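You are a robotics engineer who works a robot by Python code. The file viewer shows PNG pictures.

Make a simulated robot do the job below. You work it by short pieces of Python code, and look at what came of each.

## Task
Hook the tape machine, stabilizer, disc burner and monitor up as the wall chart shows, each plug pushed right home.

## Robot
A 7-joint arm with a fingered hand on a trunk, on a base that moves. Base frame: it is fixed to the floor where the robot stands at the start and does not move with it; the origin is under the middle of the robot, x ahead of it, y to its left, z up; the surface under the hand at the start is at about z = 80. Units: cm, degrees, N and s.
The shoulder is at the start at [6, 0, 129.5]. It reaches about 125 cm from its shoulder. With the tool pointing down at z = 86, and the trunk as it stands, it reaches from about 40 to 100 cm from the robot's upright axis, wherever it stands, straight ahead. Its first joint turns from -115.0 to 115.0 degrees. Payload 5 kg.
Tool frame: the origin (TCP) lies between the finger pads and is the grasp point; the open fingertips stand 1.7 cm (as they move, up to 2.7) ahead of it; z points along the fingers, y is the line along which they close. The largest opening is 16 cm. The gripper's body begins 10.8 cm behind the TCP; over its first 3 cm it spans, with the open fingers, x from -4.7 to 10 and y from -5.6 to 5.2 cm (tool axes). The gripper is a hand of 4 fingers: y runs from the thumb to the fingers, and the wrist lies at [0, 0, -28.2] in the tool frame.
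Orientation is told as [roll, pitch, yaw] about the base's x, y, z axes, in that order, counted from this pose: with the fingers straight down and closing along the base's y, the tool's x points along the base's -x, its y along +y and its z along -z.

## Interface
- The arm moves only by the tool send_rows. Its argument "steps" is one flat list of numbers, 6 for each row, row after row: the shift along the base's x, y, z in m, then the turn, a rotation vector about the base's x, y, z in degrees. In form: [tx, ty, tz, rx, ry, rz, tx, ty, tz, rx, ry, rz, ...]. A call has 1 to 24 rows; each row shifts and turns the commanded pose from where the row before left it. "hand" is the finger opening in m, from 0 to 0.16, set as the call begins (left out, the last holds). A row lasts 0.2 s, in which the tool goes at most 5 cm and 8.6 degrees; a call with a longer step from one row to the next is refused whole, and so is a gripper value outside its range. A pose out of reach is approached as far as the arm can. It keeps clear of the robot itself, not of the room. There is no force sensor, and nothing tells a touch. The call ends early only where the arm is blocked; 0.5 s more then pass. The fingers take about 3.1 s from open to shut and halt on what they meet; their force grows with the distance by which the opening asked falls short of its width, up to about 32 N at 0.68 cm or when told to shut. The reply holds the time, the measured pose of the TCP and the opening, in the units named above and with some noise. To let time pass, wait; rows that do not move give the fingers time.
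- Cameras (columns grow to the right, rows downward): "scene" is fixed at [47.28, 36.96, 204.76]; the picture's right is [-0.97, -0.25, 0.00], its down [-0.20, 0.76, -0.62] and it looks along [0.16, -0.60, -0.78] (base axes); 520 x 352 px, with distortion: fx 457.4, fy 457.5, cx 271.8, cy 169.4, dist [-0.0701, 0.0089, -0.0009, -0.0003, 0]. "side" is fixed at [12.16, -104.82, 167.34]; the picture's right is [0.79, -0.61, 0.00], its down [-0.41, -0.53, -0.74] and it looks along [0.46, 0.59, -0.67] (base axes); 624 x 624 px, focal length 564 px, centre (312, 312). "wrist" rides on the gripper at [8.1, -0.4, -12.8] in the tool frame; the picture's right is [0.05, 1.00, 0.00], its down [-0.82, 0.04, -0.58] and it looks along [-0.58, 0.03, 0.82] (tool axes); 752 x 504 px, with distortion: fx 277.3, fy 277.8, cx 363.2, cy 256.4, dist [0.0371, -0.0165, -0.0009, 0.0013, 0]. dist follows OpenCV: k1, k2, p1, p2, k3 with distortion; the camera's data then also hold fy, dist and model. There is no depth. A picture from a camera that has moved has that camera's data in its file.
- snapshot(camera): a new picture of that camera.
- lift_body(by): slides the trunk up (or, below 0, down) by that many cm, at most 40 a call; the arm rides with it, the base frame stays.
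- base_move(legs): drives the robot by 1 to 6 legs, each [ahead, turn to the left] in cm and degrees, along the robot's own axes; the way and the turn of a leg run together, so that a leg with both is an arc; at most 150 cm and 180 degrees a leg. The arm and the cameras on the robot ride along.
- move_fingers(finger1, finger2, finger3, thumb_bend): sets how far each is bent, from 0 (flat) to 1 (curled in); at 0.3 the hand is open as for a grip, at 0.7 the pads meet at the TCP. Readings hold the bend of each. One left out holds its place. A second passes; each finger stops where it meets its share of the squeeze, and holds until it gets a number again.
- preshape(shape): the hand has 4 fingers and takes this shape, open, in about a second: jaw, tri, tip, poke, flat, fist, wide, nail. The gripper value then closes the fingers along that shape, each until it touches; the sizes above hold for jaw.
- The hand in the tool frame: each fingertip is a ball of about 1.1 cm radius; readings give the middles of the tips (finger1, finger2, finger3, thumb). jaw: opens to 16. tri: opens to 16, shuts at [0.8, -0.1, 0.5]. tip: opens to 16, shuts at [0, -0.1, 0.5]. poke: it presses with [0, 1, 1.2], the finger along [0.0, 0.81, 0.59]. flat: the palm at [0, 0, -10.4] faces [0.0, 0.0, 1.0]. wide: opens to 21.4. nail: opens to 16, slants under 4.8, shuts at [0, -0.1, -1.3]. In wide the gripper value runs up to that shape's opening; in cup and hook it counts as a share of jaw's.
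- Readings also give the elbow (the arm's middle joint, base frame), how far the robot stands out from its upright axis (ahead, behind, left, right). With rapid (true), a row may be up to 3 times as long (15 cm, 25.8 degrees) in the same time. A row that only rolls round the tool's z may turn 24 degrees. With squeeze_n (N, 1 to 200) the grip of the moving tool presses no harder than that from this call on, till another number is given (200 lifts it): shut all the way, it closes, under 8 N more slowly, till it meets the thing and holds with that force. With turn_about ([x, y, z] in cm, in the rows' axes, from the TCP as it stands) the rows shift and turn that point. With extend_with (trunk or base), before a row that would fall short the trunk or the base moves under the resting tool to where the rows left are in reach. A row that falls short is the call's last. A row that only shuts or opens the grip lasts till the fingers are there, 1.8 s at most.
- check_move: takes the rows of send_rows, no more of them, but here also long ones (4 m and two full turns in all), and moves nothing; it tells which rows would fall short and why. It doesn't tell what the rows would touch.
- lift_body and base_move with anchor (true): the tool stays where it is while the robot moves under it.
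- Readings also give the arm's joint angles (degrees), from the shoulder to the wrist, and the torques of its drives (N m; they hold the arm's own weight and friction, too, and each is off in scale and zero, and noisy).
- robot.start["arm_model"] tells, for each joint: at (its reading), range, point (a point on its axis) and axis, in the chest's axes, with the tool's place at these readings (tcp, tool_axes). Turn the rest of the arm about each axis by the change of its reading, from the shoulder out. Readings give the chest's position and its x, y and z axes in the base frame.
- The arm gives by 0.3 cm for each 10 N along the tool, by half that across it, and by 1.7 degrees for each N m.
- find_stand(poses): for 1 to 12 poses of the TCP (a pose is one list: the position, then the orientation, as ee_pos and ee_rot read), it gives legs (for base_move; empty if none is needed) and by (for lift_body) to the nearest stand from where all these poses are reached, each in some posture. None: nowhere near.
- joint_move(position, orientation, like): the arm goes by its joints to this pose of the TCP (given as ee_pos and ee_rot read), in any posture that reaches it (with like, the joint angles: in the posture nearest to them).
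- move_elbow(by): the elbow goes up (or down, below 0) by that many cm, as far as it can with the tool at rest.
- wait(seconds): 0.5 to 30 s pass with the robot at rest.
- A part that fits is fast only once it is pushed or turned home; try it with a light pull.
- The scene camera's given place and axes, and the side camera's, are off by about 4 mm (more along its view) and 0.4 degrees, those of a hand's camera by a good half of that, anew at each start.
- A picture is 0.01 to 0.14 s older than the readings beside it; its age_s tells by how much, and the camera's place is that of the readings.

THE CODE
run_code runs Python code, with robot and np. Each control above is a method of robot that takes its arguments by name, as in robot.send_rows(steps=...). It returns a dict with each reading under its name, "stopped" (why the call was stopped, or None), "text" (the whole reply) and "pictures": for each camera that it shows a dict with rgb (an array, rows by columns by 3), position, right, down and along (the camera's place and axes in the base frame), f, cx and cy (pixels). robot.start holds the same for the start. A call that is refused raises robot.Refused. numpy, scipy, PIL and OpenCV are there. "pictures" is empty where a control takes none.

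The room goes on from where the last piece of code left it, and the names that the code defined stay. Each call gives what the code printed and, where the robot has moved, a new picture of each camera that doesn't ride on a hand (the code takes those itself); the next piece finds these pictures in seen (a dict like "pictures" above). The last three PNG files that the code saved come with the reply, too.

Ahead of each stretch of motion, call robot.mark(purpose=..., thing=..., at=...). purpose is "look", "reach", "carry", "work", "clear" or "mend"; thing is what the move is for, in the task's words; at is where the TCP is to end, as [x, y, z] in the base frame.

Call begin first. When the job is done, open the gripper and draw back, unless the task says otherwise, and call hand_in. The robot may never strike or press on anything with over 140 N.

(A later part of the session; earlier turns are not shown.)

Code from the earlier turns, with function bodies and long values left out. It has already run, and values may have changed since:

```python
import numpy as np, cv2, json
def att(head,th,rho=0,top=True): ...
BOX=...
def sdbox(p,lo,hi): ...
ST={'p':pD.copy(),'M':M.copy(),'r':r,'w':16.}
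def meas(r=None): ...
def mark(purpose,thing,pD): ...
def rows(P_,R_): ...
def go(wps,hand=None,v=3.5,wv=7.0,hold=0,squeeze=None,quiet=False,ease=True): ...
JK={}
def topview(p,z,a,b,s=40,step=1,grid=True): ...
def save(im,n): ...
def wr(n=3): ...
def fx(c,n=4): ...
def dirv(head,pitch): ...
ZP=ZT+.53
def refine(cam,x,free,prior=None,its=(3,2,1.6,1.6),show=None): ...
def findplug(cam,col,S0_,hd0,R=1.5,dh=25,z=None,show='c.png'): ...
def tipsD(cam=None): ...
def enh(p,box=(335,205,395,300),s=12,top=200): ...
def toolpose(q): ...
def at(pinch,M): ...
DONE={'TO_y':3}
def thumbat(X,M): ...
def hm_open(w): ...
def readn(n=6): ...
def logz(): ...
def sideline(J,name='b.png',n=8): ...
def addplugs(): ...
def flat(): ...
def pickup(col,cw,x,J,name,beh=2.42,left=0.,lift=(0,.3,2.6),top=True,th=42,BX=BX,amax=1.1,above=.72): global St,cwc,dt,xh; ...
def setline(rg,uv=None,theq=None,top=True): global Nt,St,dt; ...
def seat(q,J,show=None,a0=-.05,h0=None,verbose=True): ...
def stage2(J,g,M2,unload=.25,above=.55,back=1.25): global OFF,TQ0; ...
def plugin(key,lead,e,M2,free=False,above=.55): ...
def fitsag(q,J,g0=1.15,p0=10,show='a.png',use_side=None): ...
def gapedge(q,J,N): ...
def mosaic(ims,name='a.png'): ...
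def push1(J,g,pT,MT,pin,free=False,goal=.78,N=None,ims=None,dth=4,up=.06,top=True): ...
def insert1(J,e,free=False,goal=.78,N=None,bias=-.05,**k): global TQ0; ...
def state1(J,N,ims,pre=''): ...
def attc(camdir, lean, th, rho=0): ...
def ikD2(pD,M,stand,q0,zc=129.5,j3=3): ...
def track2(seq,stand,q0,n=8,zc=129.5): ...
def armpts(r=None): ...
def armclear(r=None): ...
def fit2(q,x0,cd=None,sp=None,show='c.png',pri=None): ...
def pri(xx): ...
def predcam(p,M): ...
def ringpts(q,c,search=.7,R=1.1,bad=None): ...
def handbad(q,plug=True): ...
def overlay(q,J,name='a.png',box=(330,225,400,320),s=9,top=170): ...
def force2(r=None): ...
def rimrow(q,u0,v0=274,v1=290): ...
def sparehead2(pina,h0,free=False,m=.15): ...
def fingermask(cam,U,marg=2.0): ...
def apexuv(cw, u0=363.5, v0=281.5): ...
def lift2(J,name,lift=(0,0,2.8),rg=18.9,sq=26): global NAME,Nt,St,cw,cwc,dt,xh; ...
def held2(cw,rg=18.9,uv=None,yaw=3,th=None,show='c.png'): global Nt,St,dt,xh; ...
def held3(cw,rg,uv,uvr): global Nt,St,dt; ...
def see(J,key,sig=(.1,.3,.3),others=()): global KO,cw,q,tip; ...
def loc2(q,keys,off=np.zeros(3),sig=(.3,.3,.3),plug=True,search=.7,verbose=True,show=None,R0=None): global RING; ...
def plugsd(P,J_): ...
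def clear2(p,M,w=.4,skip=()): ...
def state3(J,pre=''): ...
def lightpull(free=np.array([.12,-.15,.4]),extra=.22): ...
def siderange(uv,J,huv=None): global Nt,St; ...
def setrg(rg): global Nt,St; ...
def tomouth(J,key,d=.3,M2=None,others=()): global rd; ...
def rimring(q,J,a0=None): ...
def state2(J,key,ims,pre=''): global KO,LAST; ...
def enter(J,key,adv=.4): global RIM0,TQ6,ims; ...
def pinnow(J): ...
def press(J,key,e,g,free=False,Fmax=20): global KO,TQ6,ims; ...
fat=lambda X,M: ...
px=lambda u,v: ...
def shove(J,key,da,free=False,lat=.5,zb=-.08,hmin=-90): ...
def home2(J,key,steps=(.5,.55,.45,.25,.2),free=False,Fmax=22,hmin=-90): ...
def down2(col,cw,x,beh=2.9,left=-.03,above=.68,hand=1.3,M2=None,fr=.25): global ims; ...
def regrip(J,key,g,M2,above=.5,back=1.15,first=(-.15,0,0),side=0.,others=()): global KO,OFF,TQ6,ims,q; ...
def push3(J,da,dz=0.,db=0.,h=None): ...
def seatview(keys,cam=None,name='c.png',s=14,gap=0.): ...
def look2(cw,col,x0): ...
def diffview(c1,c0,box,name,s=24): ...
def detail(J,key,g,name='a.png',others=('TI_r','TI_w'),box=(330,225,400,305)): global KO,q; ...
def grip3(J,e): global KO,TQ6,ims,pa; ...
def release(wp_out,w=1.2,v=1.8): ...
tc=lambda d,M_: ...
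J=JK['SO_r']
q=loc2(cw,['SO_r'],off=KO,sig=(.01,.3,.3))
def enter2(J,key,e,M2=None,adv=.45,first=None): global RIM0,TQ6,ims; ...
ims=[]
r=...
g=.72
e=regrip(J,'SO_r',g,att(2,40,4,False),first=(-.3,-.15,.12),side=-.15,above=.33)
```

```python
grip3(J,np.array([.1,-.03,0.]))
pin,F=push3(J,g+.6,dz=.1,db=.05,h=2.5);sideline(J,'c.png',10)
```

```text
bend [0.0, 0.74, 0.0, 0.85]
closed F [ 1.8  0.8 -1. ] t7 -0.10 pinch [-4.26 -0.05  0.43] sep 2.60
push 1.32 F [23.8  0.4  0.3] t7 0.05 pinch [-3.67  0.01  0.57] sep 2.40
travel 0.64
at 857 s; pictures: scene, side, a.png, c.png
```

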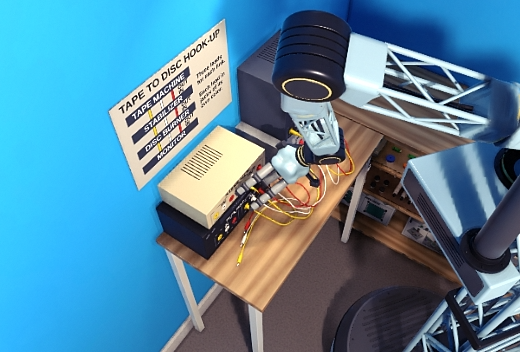

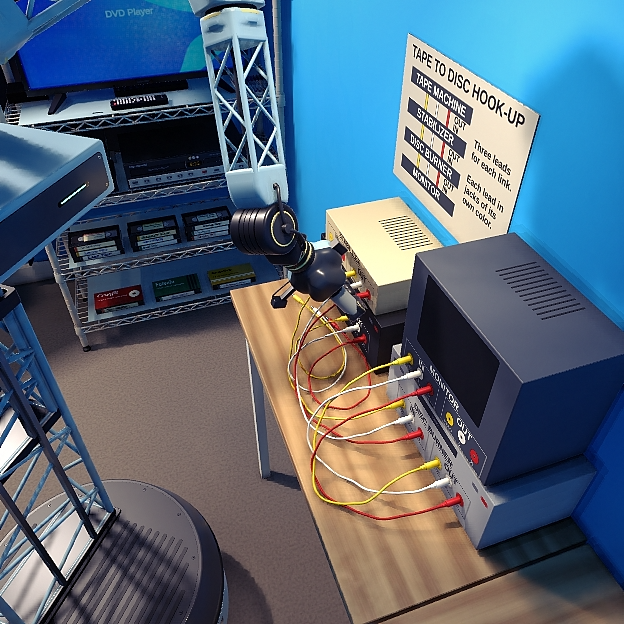

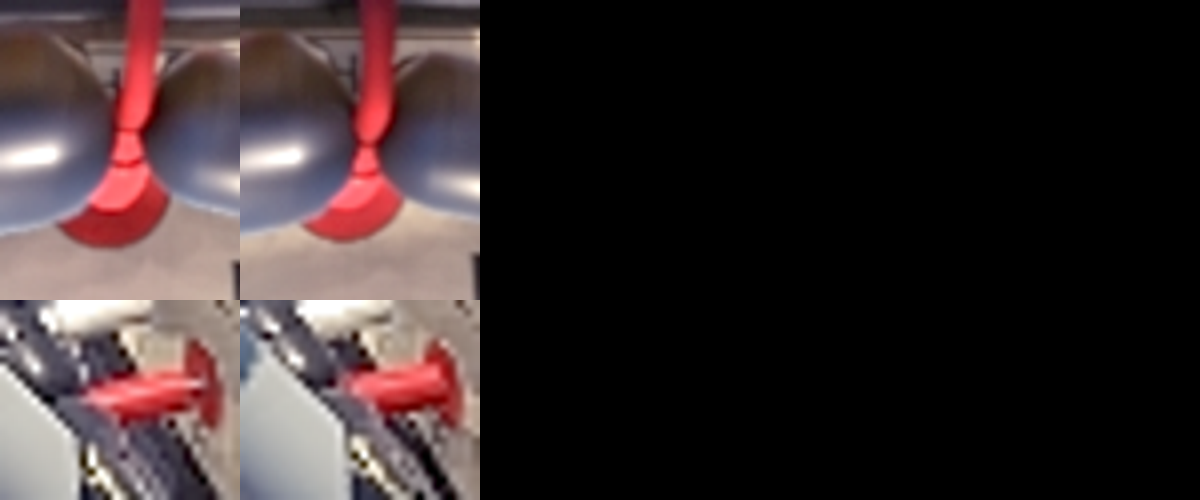

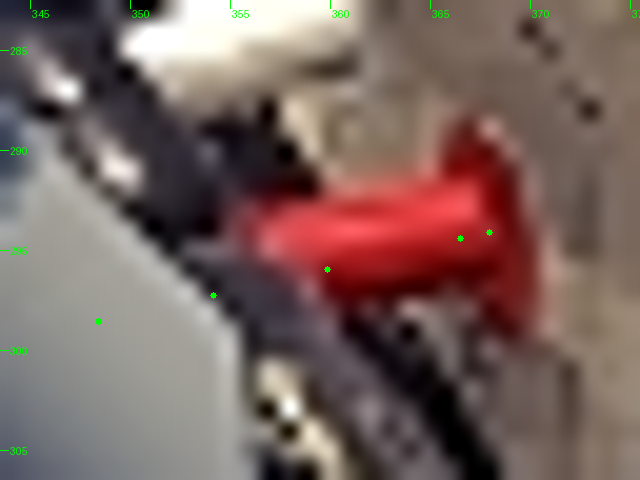

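```python
cA=fx('side',10)
pin,F=push3(J,.3,db=-.17,dz=-.05);sideline(J,'b.png',10);seatview(['SO_r','SO_w','TO_r'],name='c.png')
```

```text
push 0.30 F [24.1 -2.1 -1. ] t7 -0.05 pinch [-3.55 -0.05  0.58] sep 2.40
travel 0.76
at 858 s; pictures: scene, side, a.png, b.png, c.png
```

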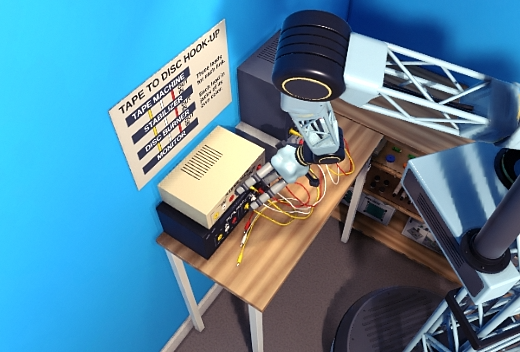

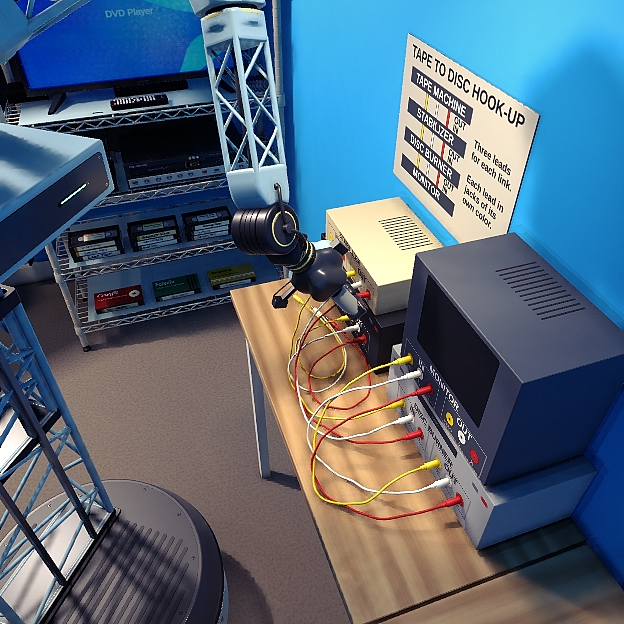

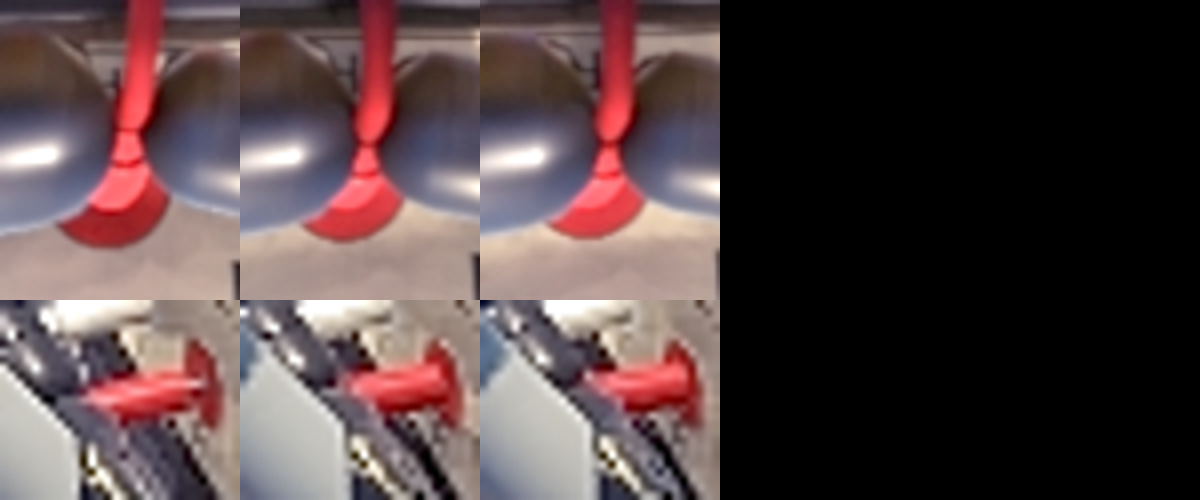

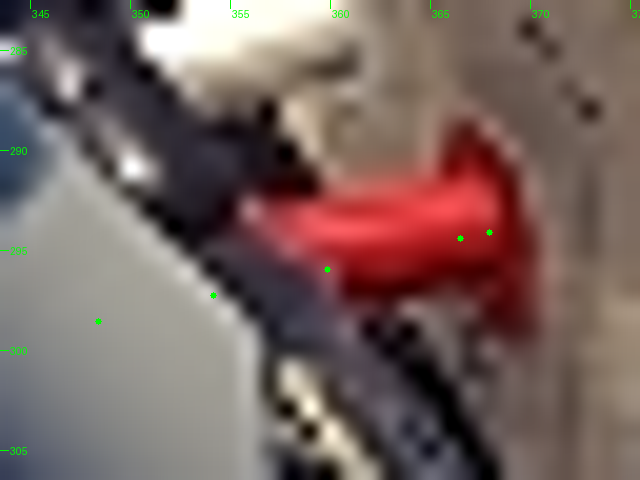

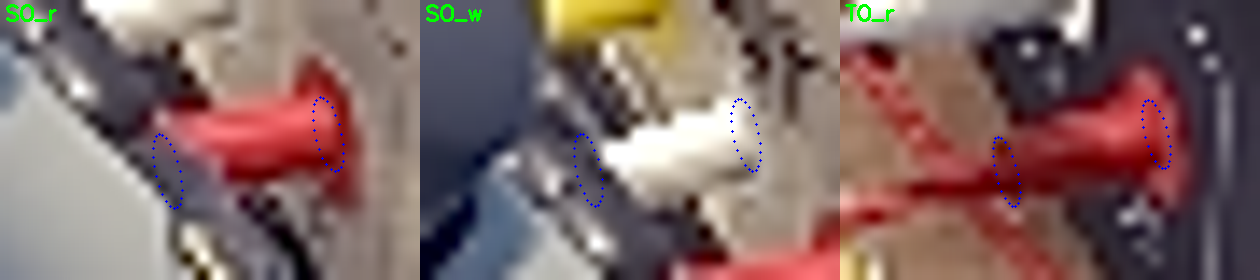

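```python
pin,F=push3(J,.22,db=-.1,dz=-.32);sideline(J,'b.png',10);seatview(['SO_r','SO_w','TO_r'],name='c.png')
```

```text
push 0.22 F [28.2 -2.3 -7.1] t7 -0.06 pinch [-3.64 -0.17  0.45] sep 2.40
travel 0.68
at 858 s; pictures: scene, side, a.png, b.png, c.png
```

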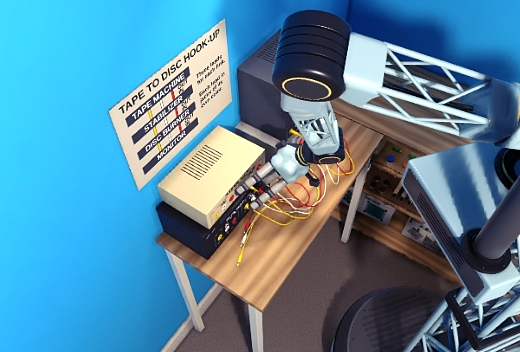

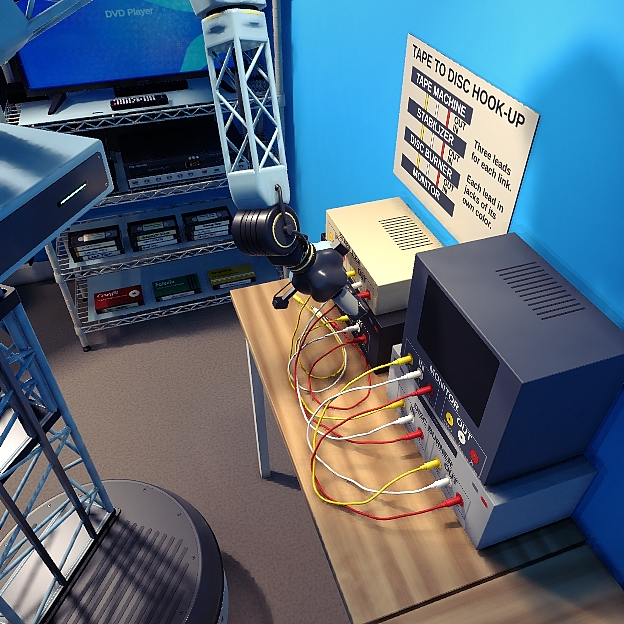

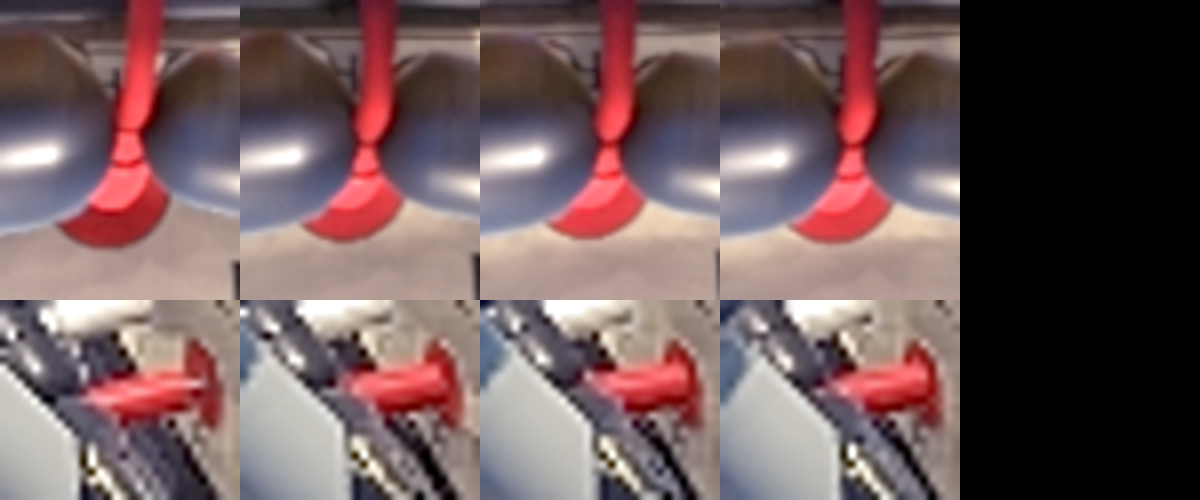

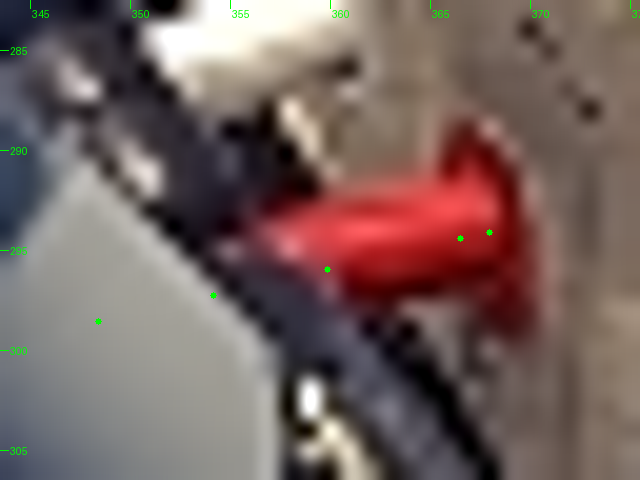

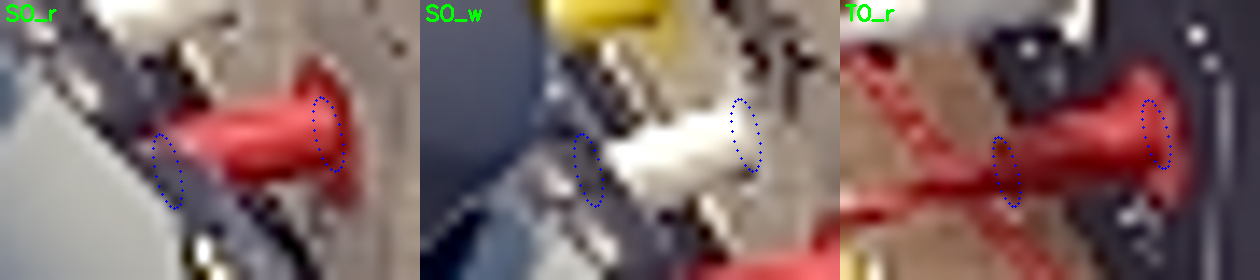

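```python
p,_=meas();d=ST['p']+np.array([0.,-.1,.42])-p;print(d)
go([(ST['p']-d*[1,.7,0]+[-.35,0,.2],ST['M'])],v=.3,quiet=True)
pin,F=state3(J,'pull');sideline(J,'b.png',10);seatview(['SO_r','SO_w','TO_r'],name='c.png')
```

```text
[ 1.01 -0.13 -0.36]
pull F [-5.2 -0.2 -1.3] t7 -0.10 pinch [-3.55 -0.29  0.35] sep 2.41
at 860 s; pictures: scene, side, a.png, b.png, c.png
```

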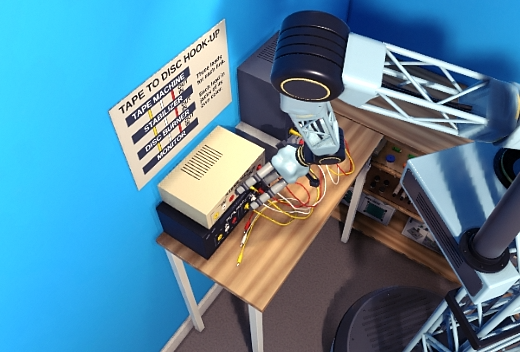

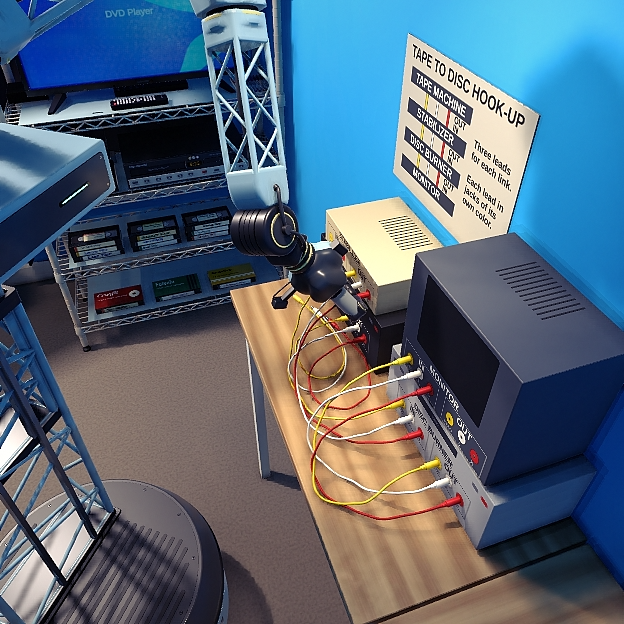

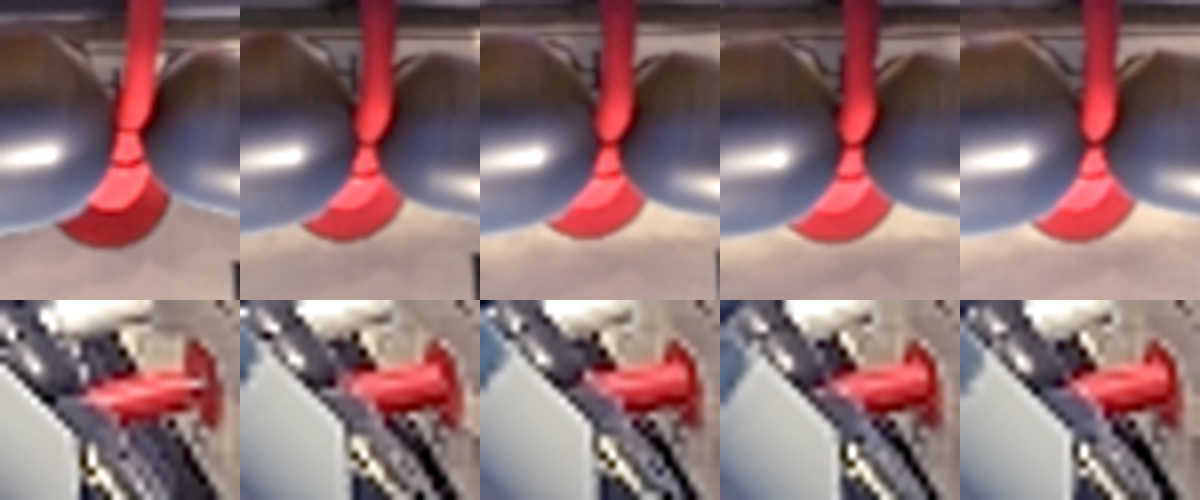

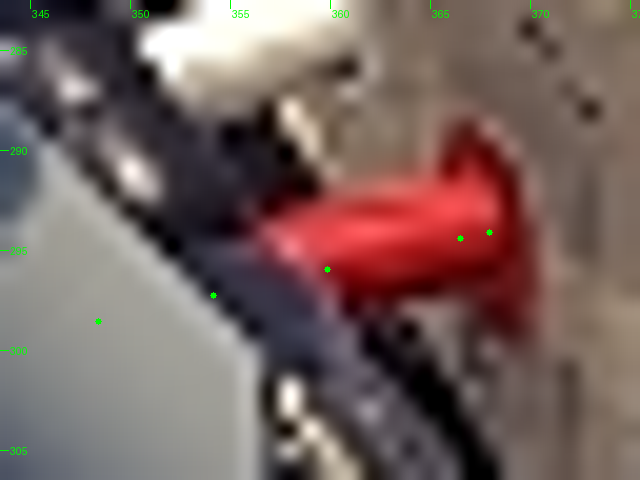

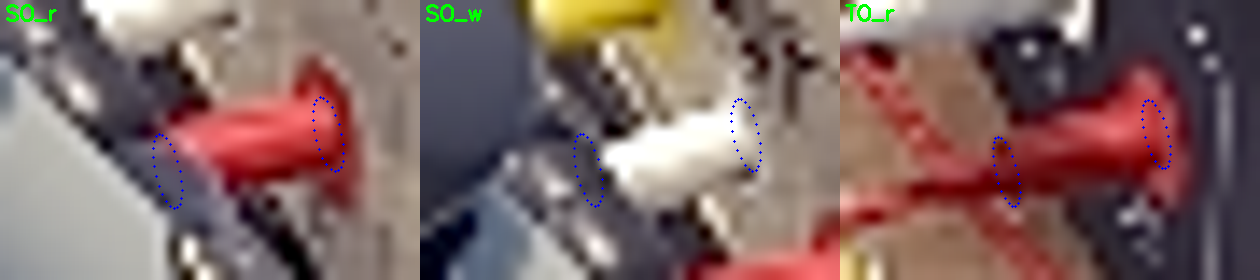

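```python
DONE['SO_r']=4;addplugs()
print({k:JK[k] for k in JK if k[:2] in('TO','SI','TI')})
cs=fx('scene',8);save(topview(cs,ZP,(-23,1),(4,40),s=28,step=2),'a.png')
```

```text
{'TI_y': array([-0.24, 30.77, 84.67]), 'TI_w': array([-0.25, 27.17, 84.67]), 'TI_r': array([-0.25, 23.57, 84.67]), 'TO_y': array([-0.26, 17.17, 84.67]), 'TO_w': array([-0.27, 13.57, 84.67]), 'TO_r': array([-0.28,  9.97, 84.67]), 'SI_y': array([-0.24, 30.77, 96.68]), 'SI_w': array([-0.25, 27.17, 96.68]), 'SI_r': array([-0.25, 23.57, 96.68])}
at 860 s; pictures: a.png
```

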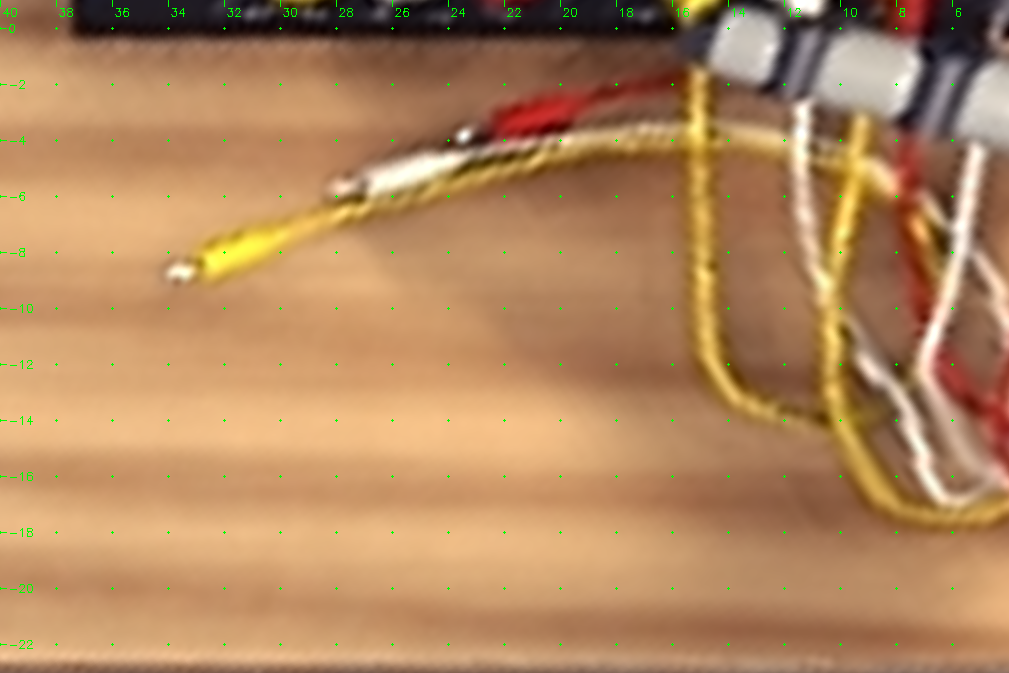

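```python
def clearm(p,M,hm,skip=('table',),n=4):
    out={}
    for k,v in hm.items():
        P=v[:,:3]@M.T+p
        for b,(lo,hi) in BOX.items():
            if b in skip: continue
            out[k+'/'+b]=((plugsd(P,JK[b]) if b in JK else sdbox(P,lo,hi))-v[:,3]).min()
    return [(k,round(float(v),2)) for k,v in sorted(out.items(),key=lambda x:x[1])[:n]]
OFF=np.array([.1,-.12,.55]);H=hm_open(10.1)
for X in ([-7.25,29.3,81.85],[-4.7,23.4,81.85],[-5.0,24.6,82.1],[-3.35,21.4,82.25]):
    for h,th,ro in ((30,22,3),(15,22,3),(30,30,3),(45,22,3)):
        p,M=thumbat(X,att(h,th,ro,False));print(X,h,th,ro,clearm(p+OFF,M,H,n=3))
Md=att(30,22,3,False)
p0=ST['p'].copy();M0=ST['M']
w1=[(p0+[-1.2,0,2.8],M0),at(np.array([-8,13.5,102.5]),att(8,35,2,False))]
w2=[at(np.array([-11,26,103.]),att(22,27,3,False)),thumbat([-8.5,30,94],Md),thumbat([-7.25,29.3,83.4],Md)]
seq=w1+w2+[thumbat([-18.7,34.5,81.85],Md),at(np.array([-18.7,35,81.3]),att(108,22,0,False)),at(J*0+JK['SI_y']+[-4,0,.5],att(0,40,-18,False)),at(JK['SI_y']+[-4,0,1],att(0,22,-13,False))]
P_=np.array([ST['p']]+[s[0] for s in seq]);R_=[ST['M']]+[s[1] for s in seq]
r=robot.check_move(steps=[float(v) for row in rows(P_,R_) for v in row]);print(r['text'])
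```

```text
[-7.25, 29.3, 81.85] 30 22 3 [('thumb/tape', 5.46), ('thumb/stab', 7.34), ('palm/stab', 7.95)]
[-7.25, 29.3, 81.85] 15 22 3 [('thumb/tape', 5.47), ('palm/stab', 7.66), ('lug/stab', 7.69)]
[-7.25, 29.3, 81.85] 30 30 3 [('thumb/tape', 5.48), ('thumb/TO_y', 7.87), ('thumb/stab', 8.27)]
[-7.25, 29.3, 81.85] 45 22 3 [('thumb/tape', 4.84), ('thumb/stab', 6.47), ('thumb/TO_y', 7.5)]
[-4.7, 23.4, 81.85] 30 22 3 [('thumb/TO_y', 2.34), ('thumb/tape', 2.91), ('thumb/TO_w', 5.2)]
[-4.7, 23.4, 81.85] 15 22 3 [('thumb/TO_y', 2.78), ('thumb/tape', 2.92), ('palm/stab', 5.11)]
[-4.7, 23.4, 81.85] 30 30 3 [('thumb/TO_y', 2.23), ('thumb/tape', 2.93), ('thumb/TO_w', 4.88)]
[-4.7, 23.4, 81.85] 45 22 3 [('thumb/TO_y', 2.07), ('thumb/tape', 2.29), ('thumb/stab', 4.61)]
[-5.0, 24.6, 82.1] 30 22 3 [('thumb/tape', 3.21), ('thumb/TO_y', 3.53), ('thumb/stab', 5.38)]
[-5.0, 24.6, 82.1] 15 22 3 [('thumb/tape', 3.22), ('thumb/TO_y', 4.01), ('palm/stab', 5.41)]
[-5.0, 24.6, 82.1] 30 30 3 [('thumb/tape', 3.23), ('thumb/TO_y', 3.39), ('thumb/TO_w', 6.07)]
[-5.0, 24.6, 82.1] 45 22 3 [('thumb/tape', 2.59), ('thumb/TO_y', 3.27), ('thumb/stab', 4.62)]
[-3.35, 21.4, 82.25] 30 22 3 [('thumb/TO_y', 0.48), ('thumb/tape', 1.56), ('thumb/TO_w', 3.48)]
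[-3.35, 21.4, 82.25] 15 22 3 [('thumb/TO_y', 0.69), ('thumb/tape', 1.57), ('palm/stab', 3.76)]
[-3.35, 21.4, 82.25] 30 30 3 [('thumb/TO_y', 0.26), ('thumb/tape', 1.58), ('thumb/TO_w', 3.23)]
[-3.35, 21.4, 82.25] 45 22 3 [('thumb/TO_y', 0.28), ('thumb/tape', 0.94), ('palm/SO_y', 2.82)]
every row is in reach
fingertips at the last pose, as now bent (base frame): [[76.8, -11.5, 94.0], [76.0, -23.1, 97.2], [82.2, -13.0, 96.2], [75.1, -25.2, 98.0]]
at 860 s; pictures: scene, side
```

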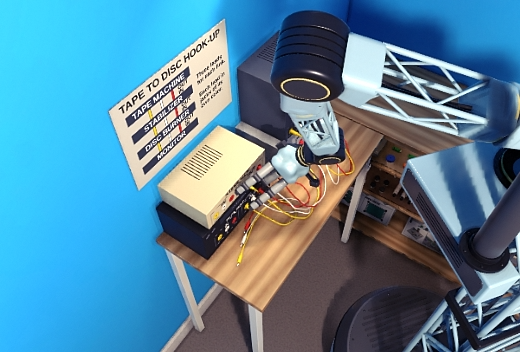

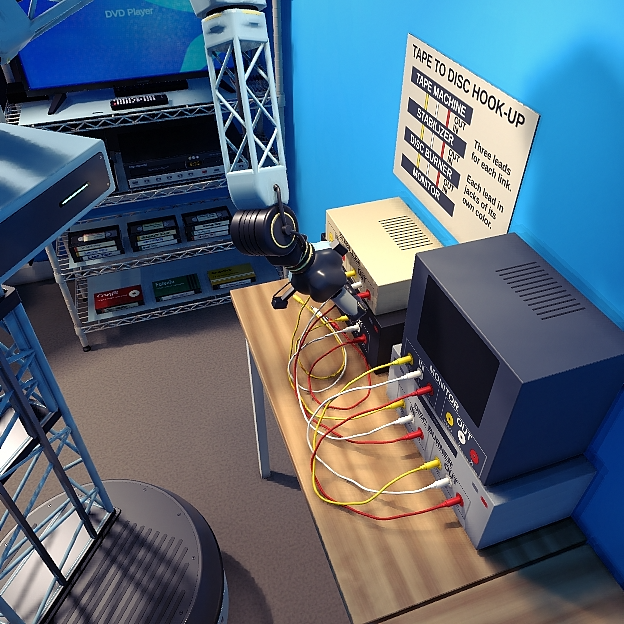

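```python
Md=att(22,22,3,False)
w2=[at(np.array([-10.5,26,103.]),att(18,28,3,False)),thumbat([-8.5,30,94],Md),thumbat([-7.25,29.3,83.4],Md)]
release(w1)
mark('reach',"lead 3's yellow plug",w2[-1][0]);go(w2,hand=10.1,v=2.3,wv=5.5,quiet=True);logz();armclear()
cw=wr(4);print(tipsD(cw));save(enh(cw,(130,120,420,330),3,200),'d.png');seatview(['SO_r','SO_w','SO_y'],name='a.png')
x3=findplug(cw,'y',(-8.48,33.05),108);x2=findplug(cw,'w',(-5.8,27.2),107,show=None);x1=findplug(cw,'r',(-3.6,22.3),105,show=None)
```

```text
err [-0.14 -0.21  0.58] rot [ 0.03  0.09 -0.15] tq [-45.72  -1.04   0.54  -0.67] z f/t 83.84 83.37 tips [0.02 5.99 0.66] [ 0.02 -6.29  0.46] w 9.85
elbow [-29.18  36.7  154.95] wrist [-19.18  29.82 110.26] j6 pt [-19.13  29.9  110.29] j5 pt [-23.71  36.4  140.6 ] {'mon': 33.2, 'stab': 11.1, 'wall': 36.3}
[[-17.54  45.48  85.26]
 [-11.85  40.81  83.97]
 [-12.25  47.34  87.37]
 [ -7.34  29.4   83.48]]
plug y [ -8.13  33.02  80.61 107.99   0.  ] score 0.82 {'body': -0.12, 'apex': -0.26, 'rel': -0.09, 'pin': -0.52, 'front': 0.17}
plug w [ -5.33  26.89  80.61 106.21   0.  ] score 0.84 {'body': 0.34, 'apex': 0.11, 'rel': -0.62, 'pin': 0.25, 'front': -0.04}
plug r [ -3.16  22.41  80.61 102.64   0.  ] score 0.74 {'body': -0.56, 'apex': -0.02, 'rel': -0.26, 'pin': -0.95, 'front': 0.46}
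at 866 s; pictures: scene, side, d.png, a.png, c.png
```

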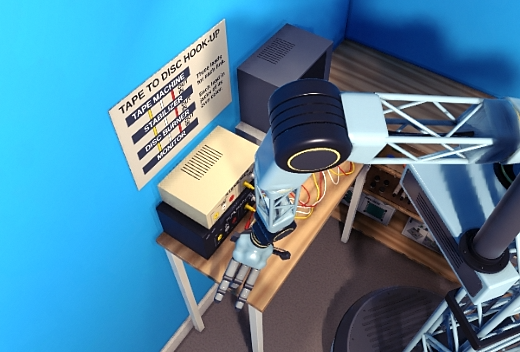

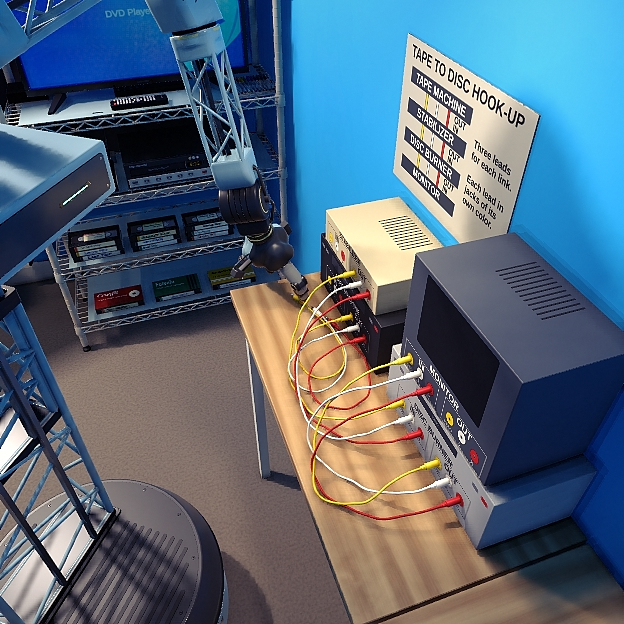

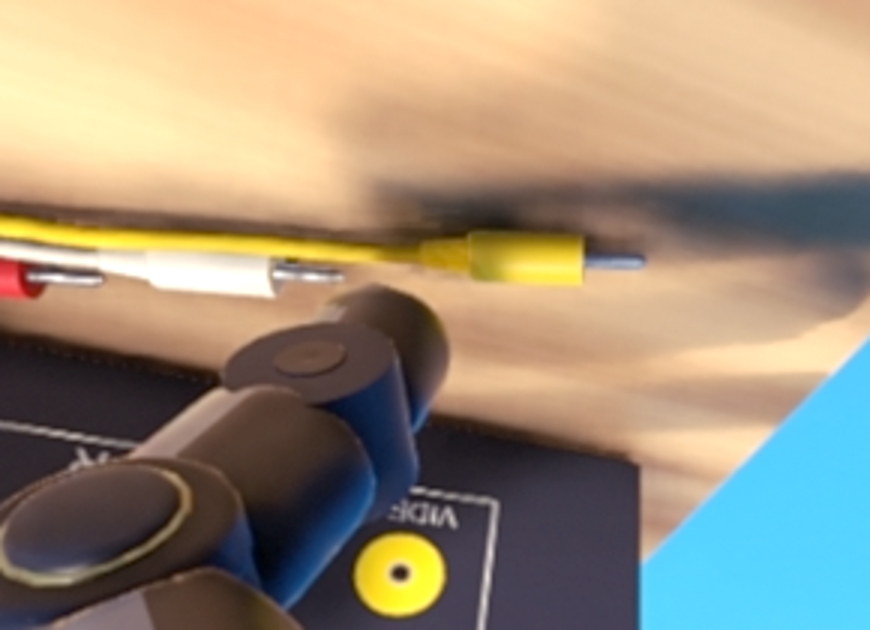

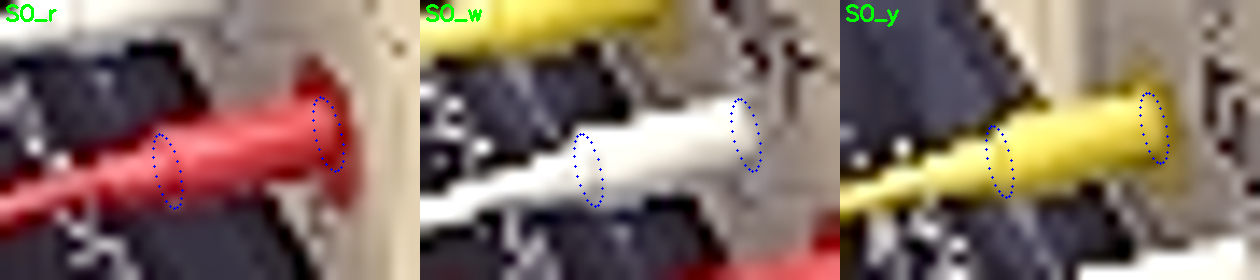

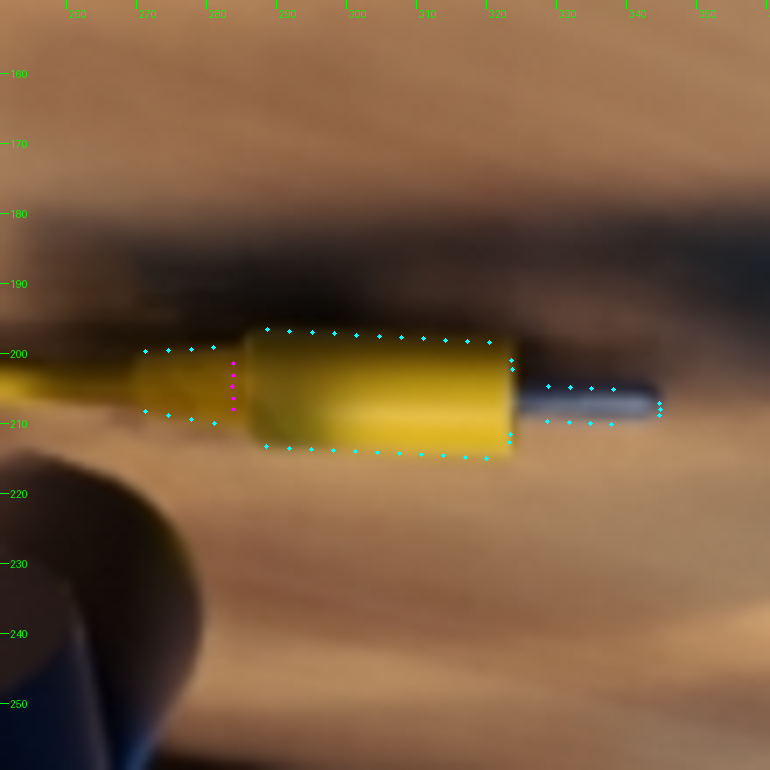

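```python
def thumbnow(cw=None): return tipsD(cw or wr(1))[3]
def tstate(name='d.png'):
    global cw
    cw=wr(3);t=tipsD(cw)[3];print('thumb',t,'F',force2(),'tip',ST['r']['fingertips'][3],'err',meas()[0]-ST['p']);save(enh(cw,(100,90,420,310),3,200),name);return t
t=tipsD(cw)[3];T=np.array([*(x3[:2]-dirv(x3[3],0)[:2]*3.9+[.14,.04]),81.65]);print(T-t)
TQ6=np.array(ST['r']['joint torques'])[:6]
mark('work',"lead 3's yellow plug: slide it clear of the others",ST['p']+[-11.5,5,-1.8])
M=ST['M'];d=T-t
go([(ST['p']+d*[1,1,.4],M),(ST['p']+d,M)],v=.5,quiet=True);t=tstate()
```

```text
[ 0.55 -0.04 -1.83]
thumb [-6.59 29.19 81.61] F [ 0.9  1.3 -3.8] tip [0.02, -6.29, 0.46] err [ 0.11 -0.19  0.6 ]
at 868 s; pictures: scene, side, d.png
```

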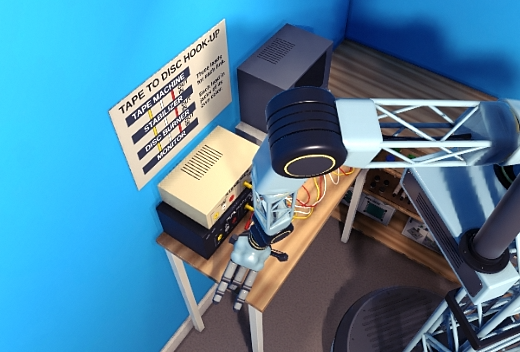

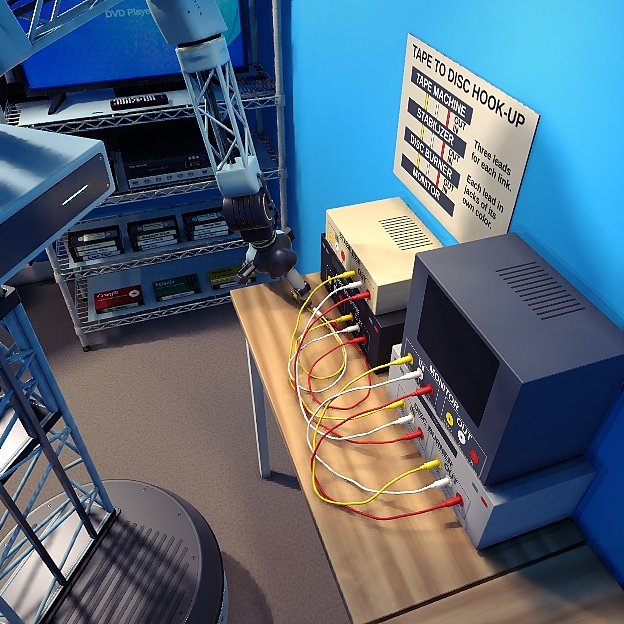

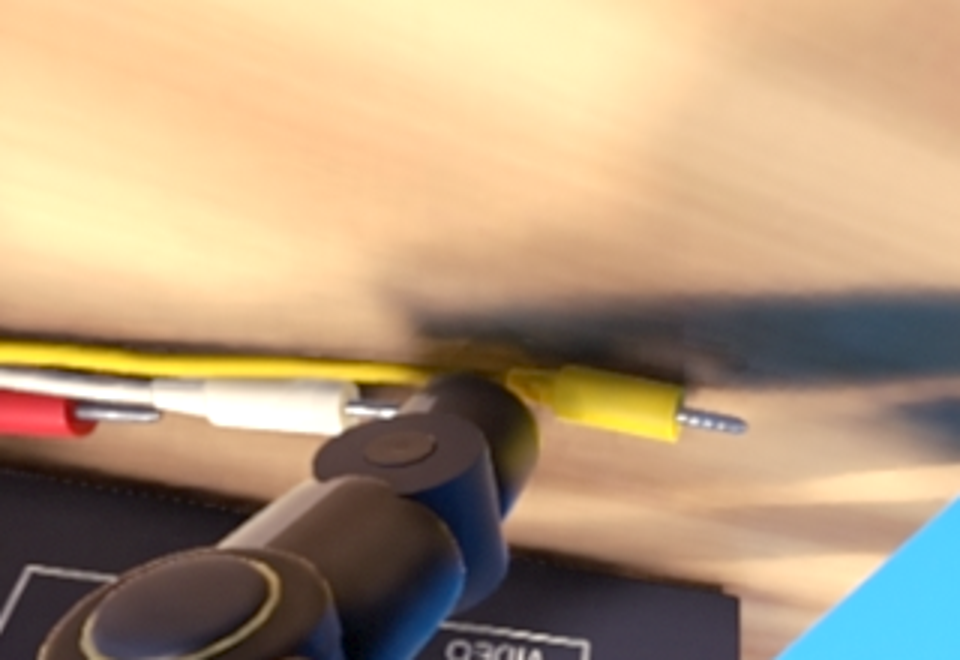

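```python
p0=ST['p'].copy()
go([(p0+[-1.5,.4,-.03],M),(p0+[-4.5,1.3,-.03],M)],v=.8,quiet=True);t=tstate()
```

```text
thumb [-10.95  30.59  81.78] F [-0.8  0.6 -4.1] tip [-0.04, -6.4, 0.42] err [ 0.23 -0.13  0.68]
at 870 s; pictures: scene, side, d.png
```

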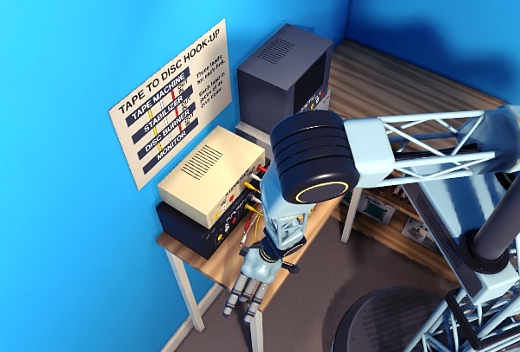

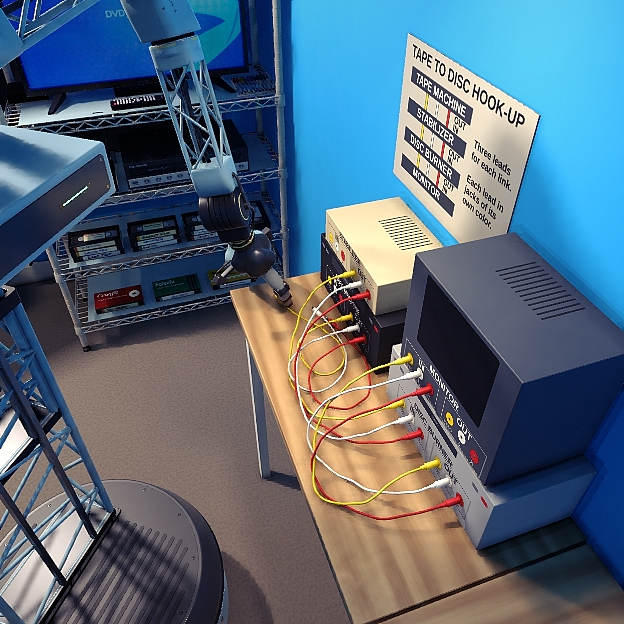

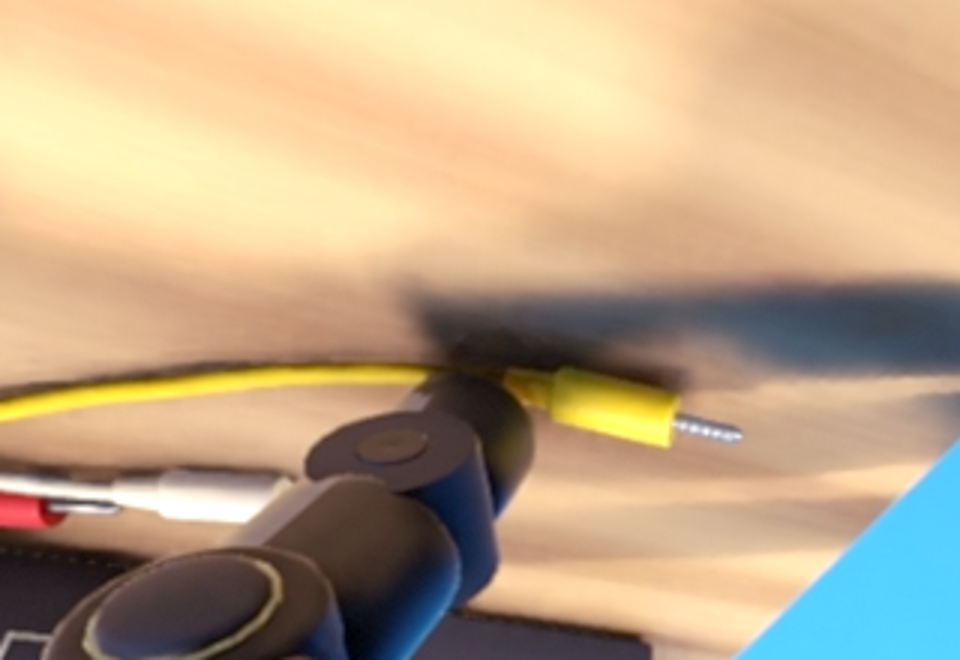

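```python
def thumbto(pts,t0,p0,M): return [(p0+np.array(X,float)-t0,M) for X in pts]
p0=ST['p'].copy();t0=t.copy();z=t0[2]
go(thumbto([(-15,31.3,z),(-17.5,32.2,z),(-18.2,33.9,z)],t0,p0,M),v=1.2,quiet=True);t=tstate('a.png')
w=thumbto([(-18.1,33.7,z+1.6),(-11,28.5,z+2.3),(-4.6,24.1,z+1.6)],t0,p0,M)
mark('reach',"lead 2's white plug",w[-1][0]);go(w,v=2.,quiet=True);t=tstate()
x2=findplug(cw,'w',x2[:2],x2[3]);x1=findplug(cw,'r',x1[:2],x1[3],show=None)
```

```text
thumb [-18.32  33.83  81.64] F [-1.3  0.6 -2.1] tip [-0.02, -6.33, 0.45] err [ 0.11 -0.08  0.64]
thumb [-4.73 24.38 83.26] F [ 1.5  0.6 -3.1] tip [-0.02, -6.24, 0.49] err [ 0.17 -0.1   0.5 ]
plug w [ -5.33  27.45  80.61 103.75   0.  ] score 0.54 {'body': 0.22, 'rear': 0.47, 'apex': -0.26, 'rel': 0.86, 'pin': -0.59, 'front': -0.48}
plug r [ -3.11  22.48  80.61 102.09   0.  ] score 0.76 {'body': -0.47, 'rear': 0.92, 'apex': -0.08, 'rel': 0.02, 'pin': -0.16, 'front': 0.05}
at 876 s; pictures: scene, side, a.png, d.png, c.png
```

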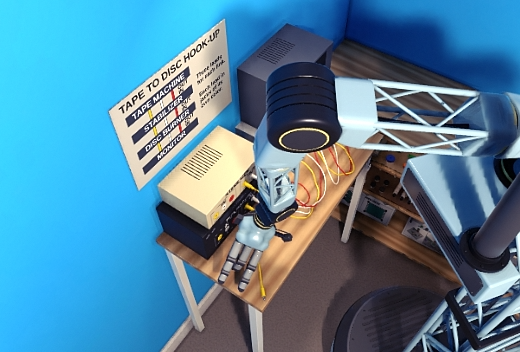

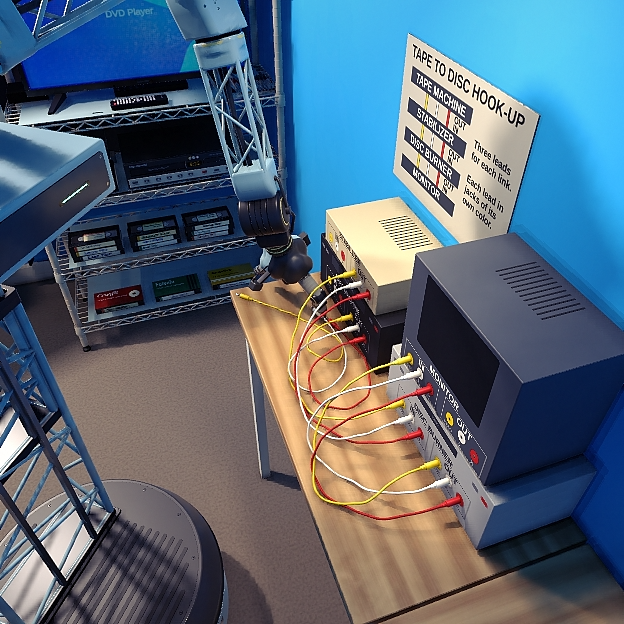

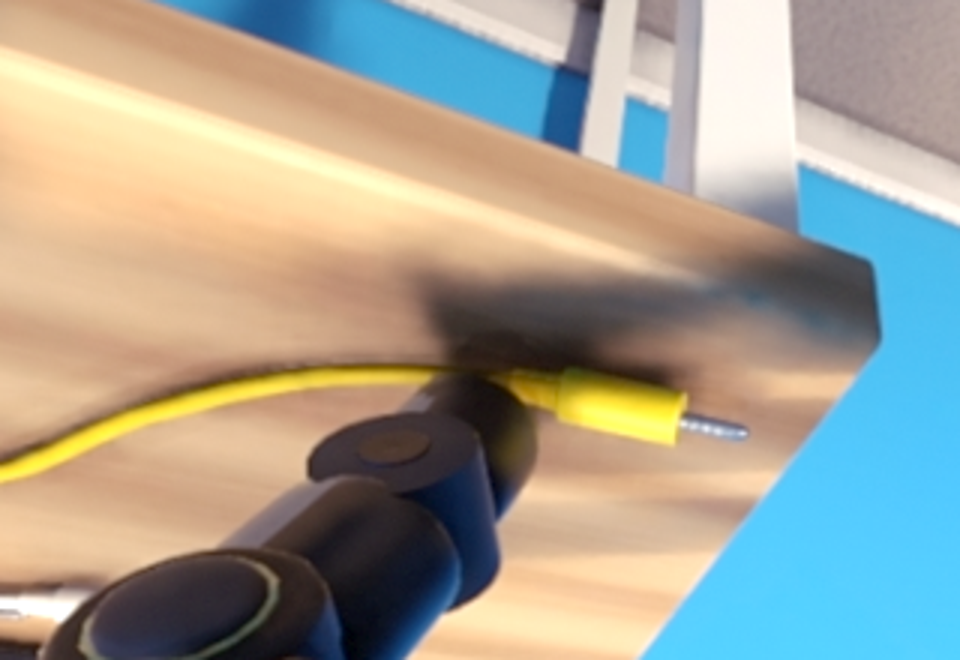

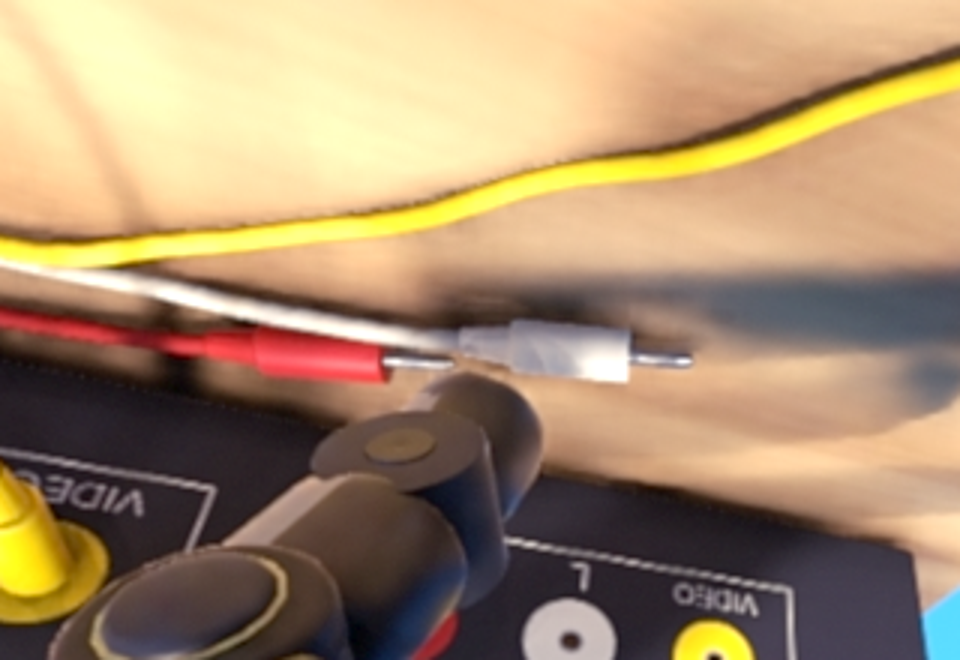

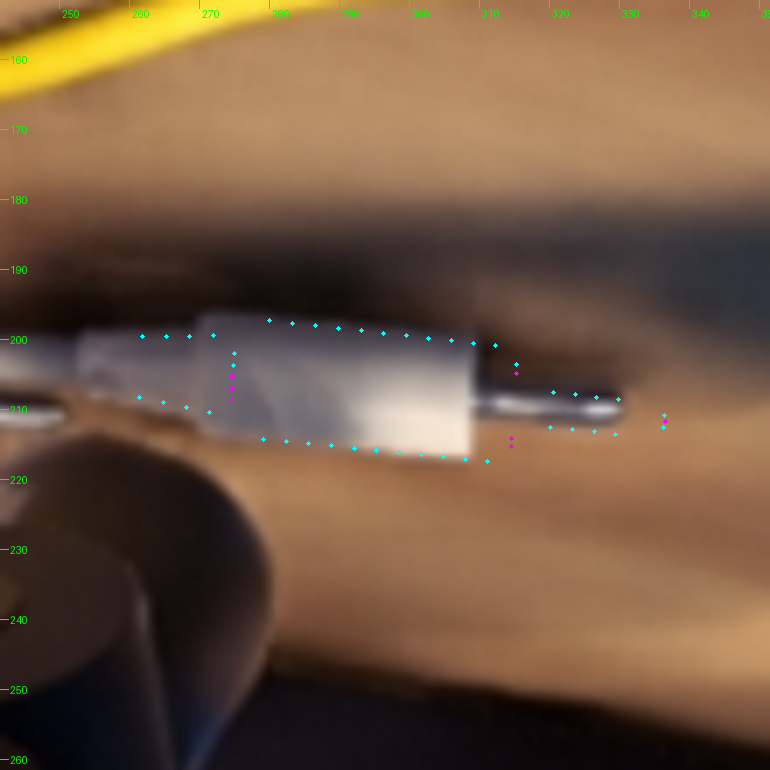

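```python
y=x2.copy();y[:3]-=dirv(y[3],0)*.38;x2,sd,inf=refine(cw,y,[0,1,3],its=(2,1.6),show='c.png');print(x2,inf)
cd=fx('side',8);save(topview(cd,80.35,(-23,1),(0,40),s=26,step=2),'a.png');save(topview(cw,80.35,(-23,1),(0,40),s=26,step=2),'b.png')
```

```text
[ -5.24  27.05  80.61 104.11   0.  ] {'body': 0.19, 'rear': 0.94, 'apex': -0.88, 'rel': 0.22, 'pin': -0.97, 'front': 0.4}
at 876 s; pictures: c.png, a.png, b.png
```

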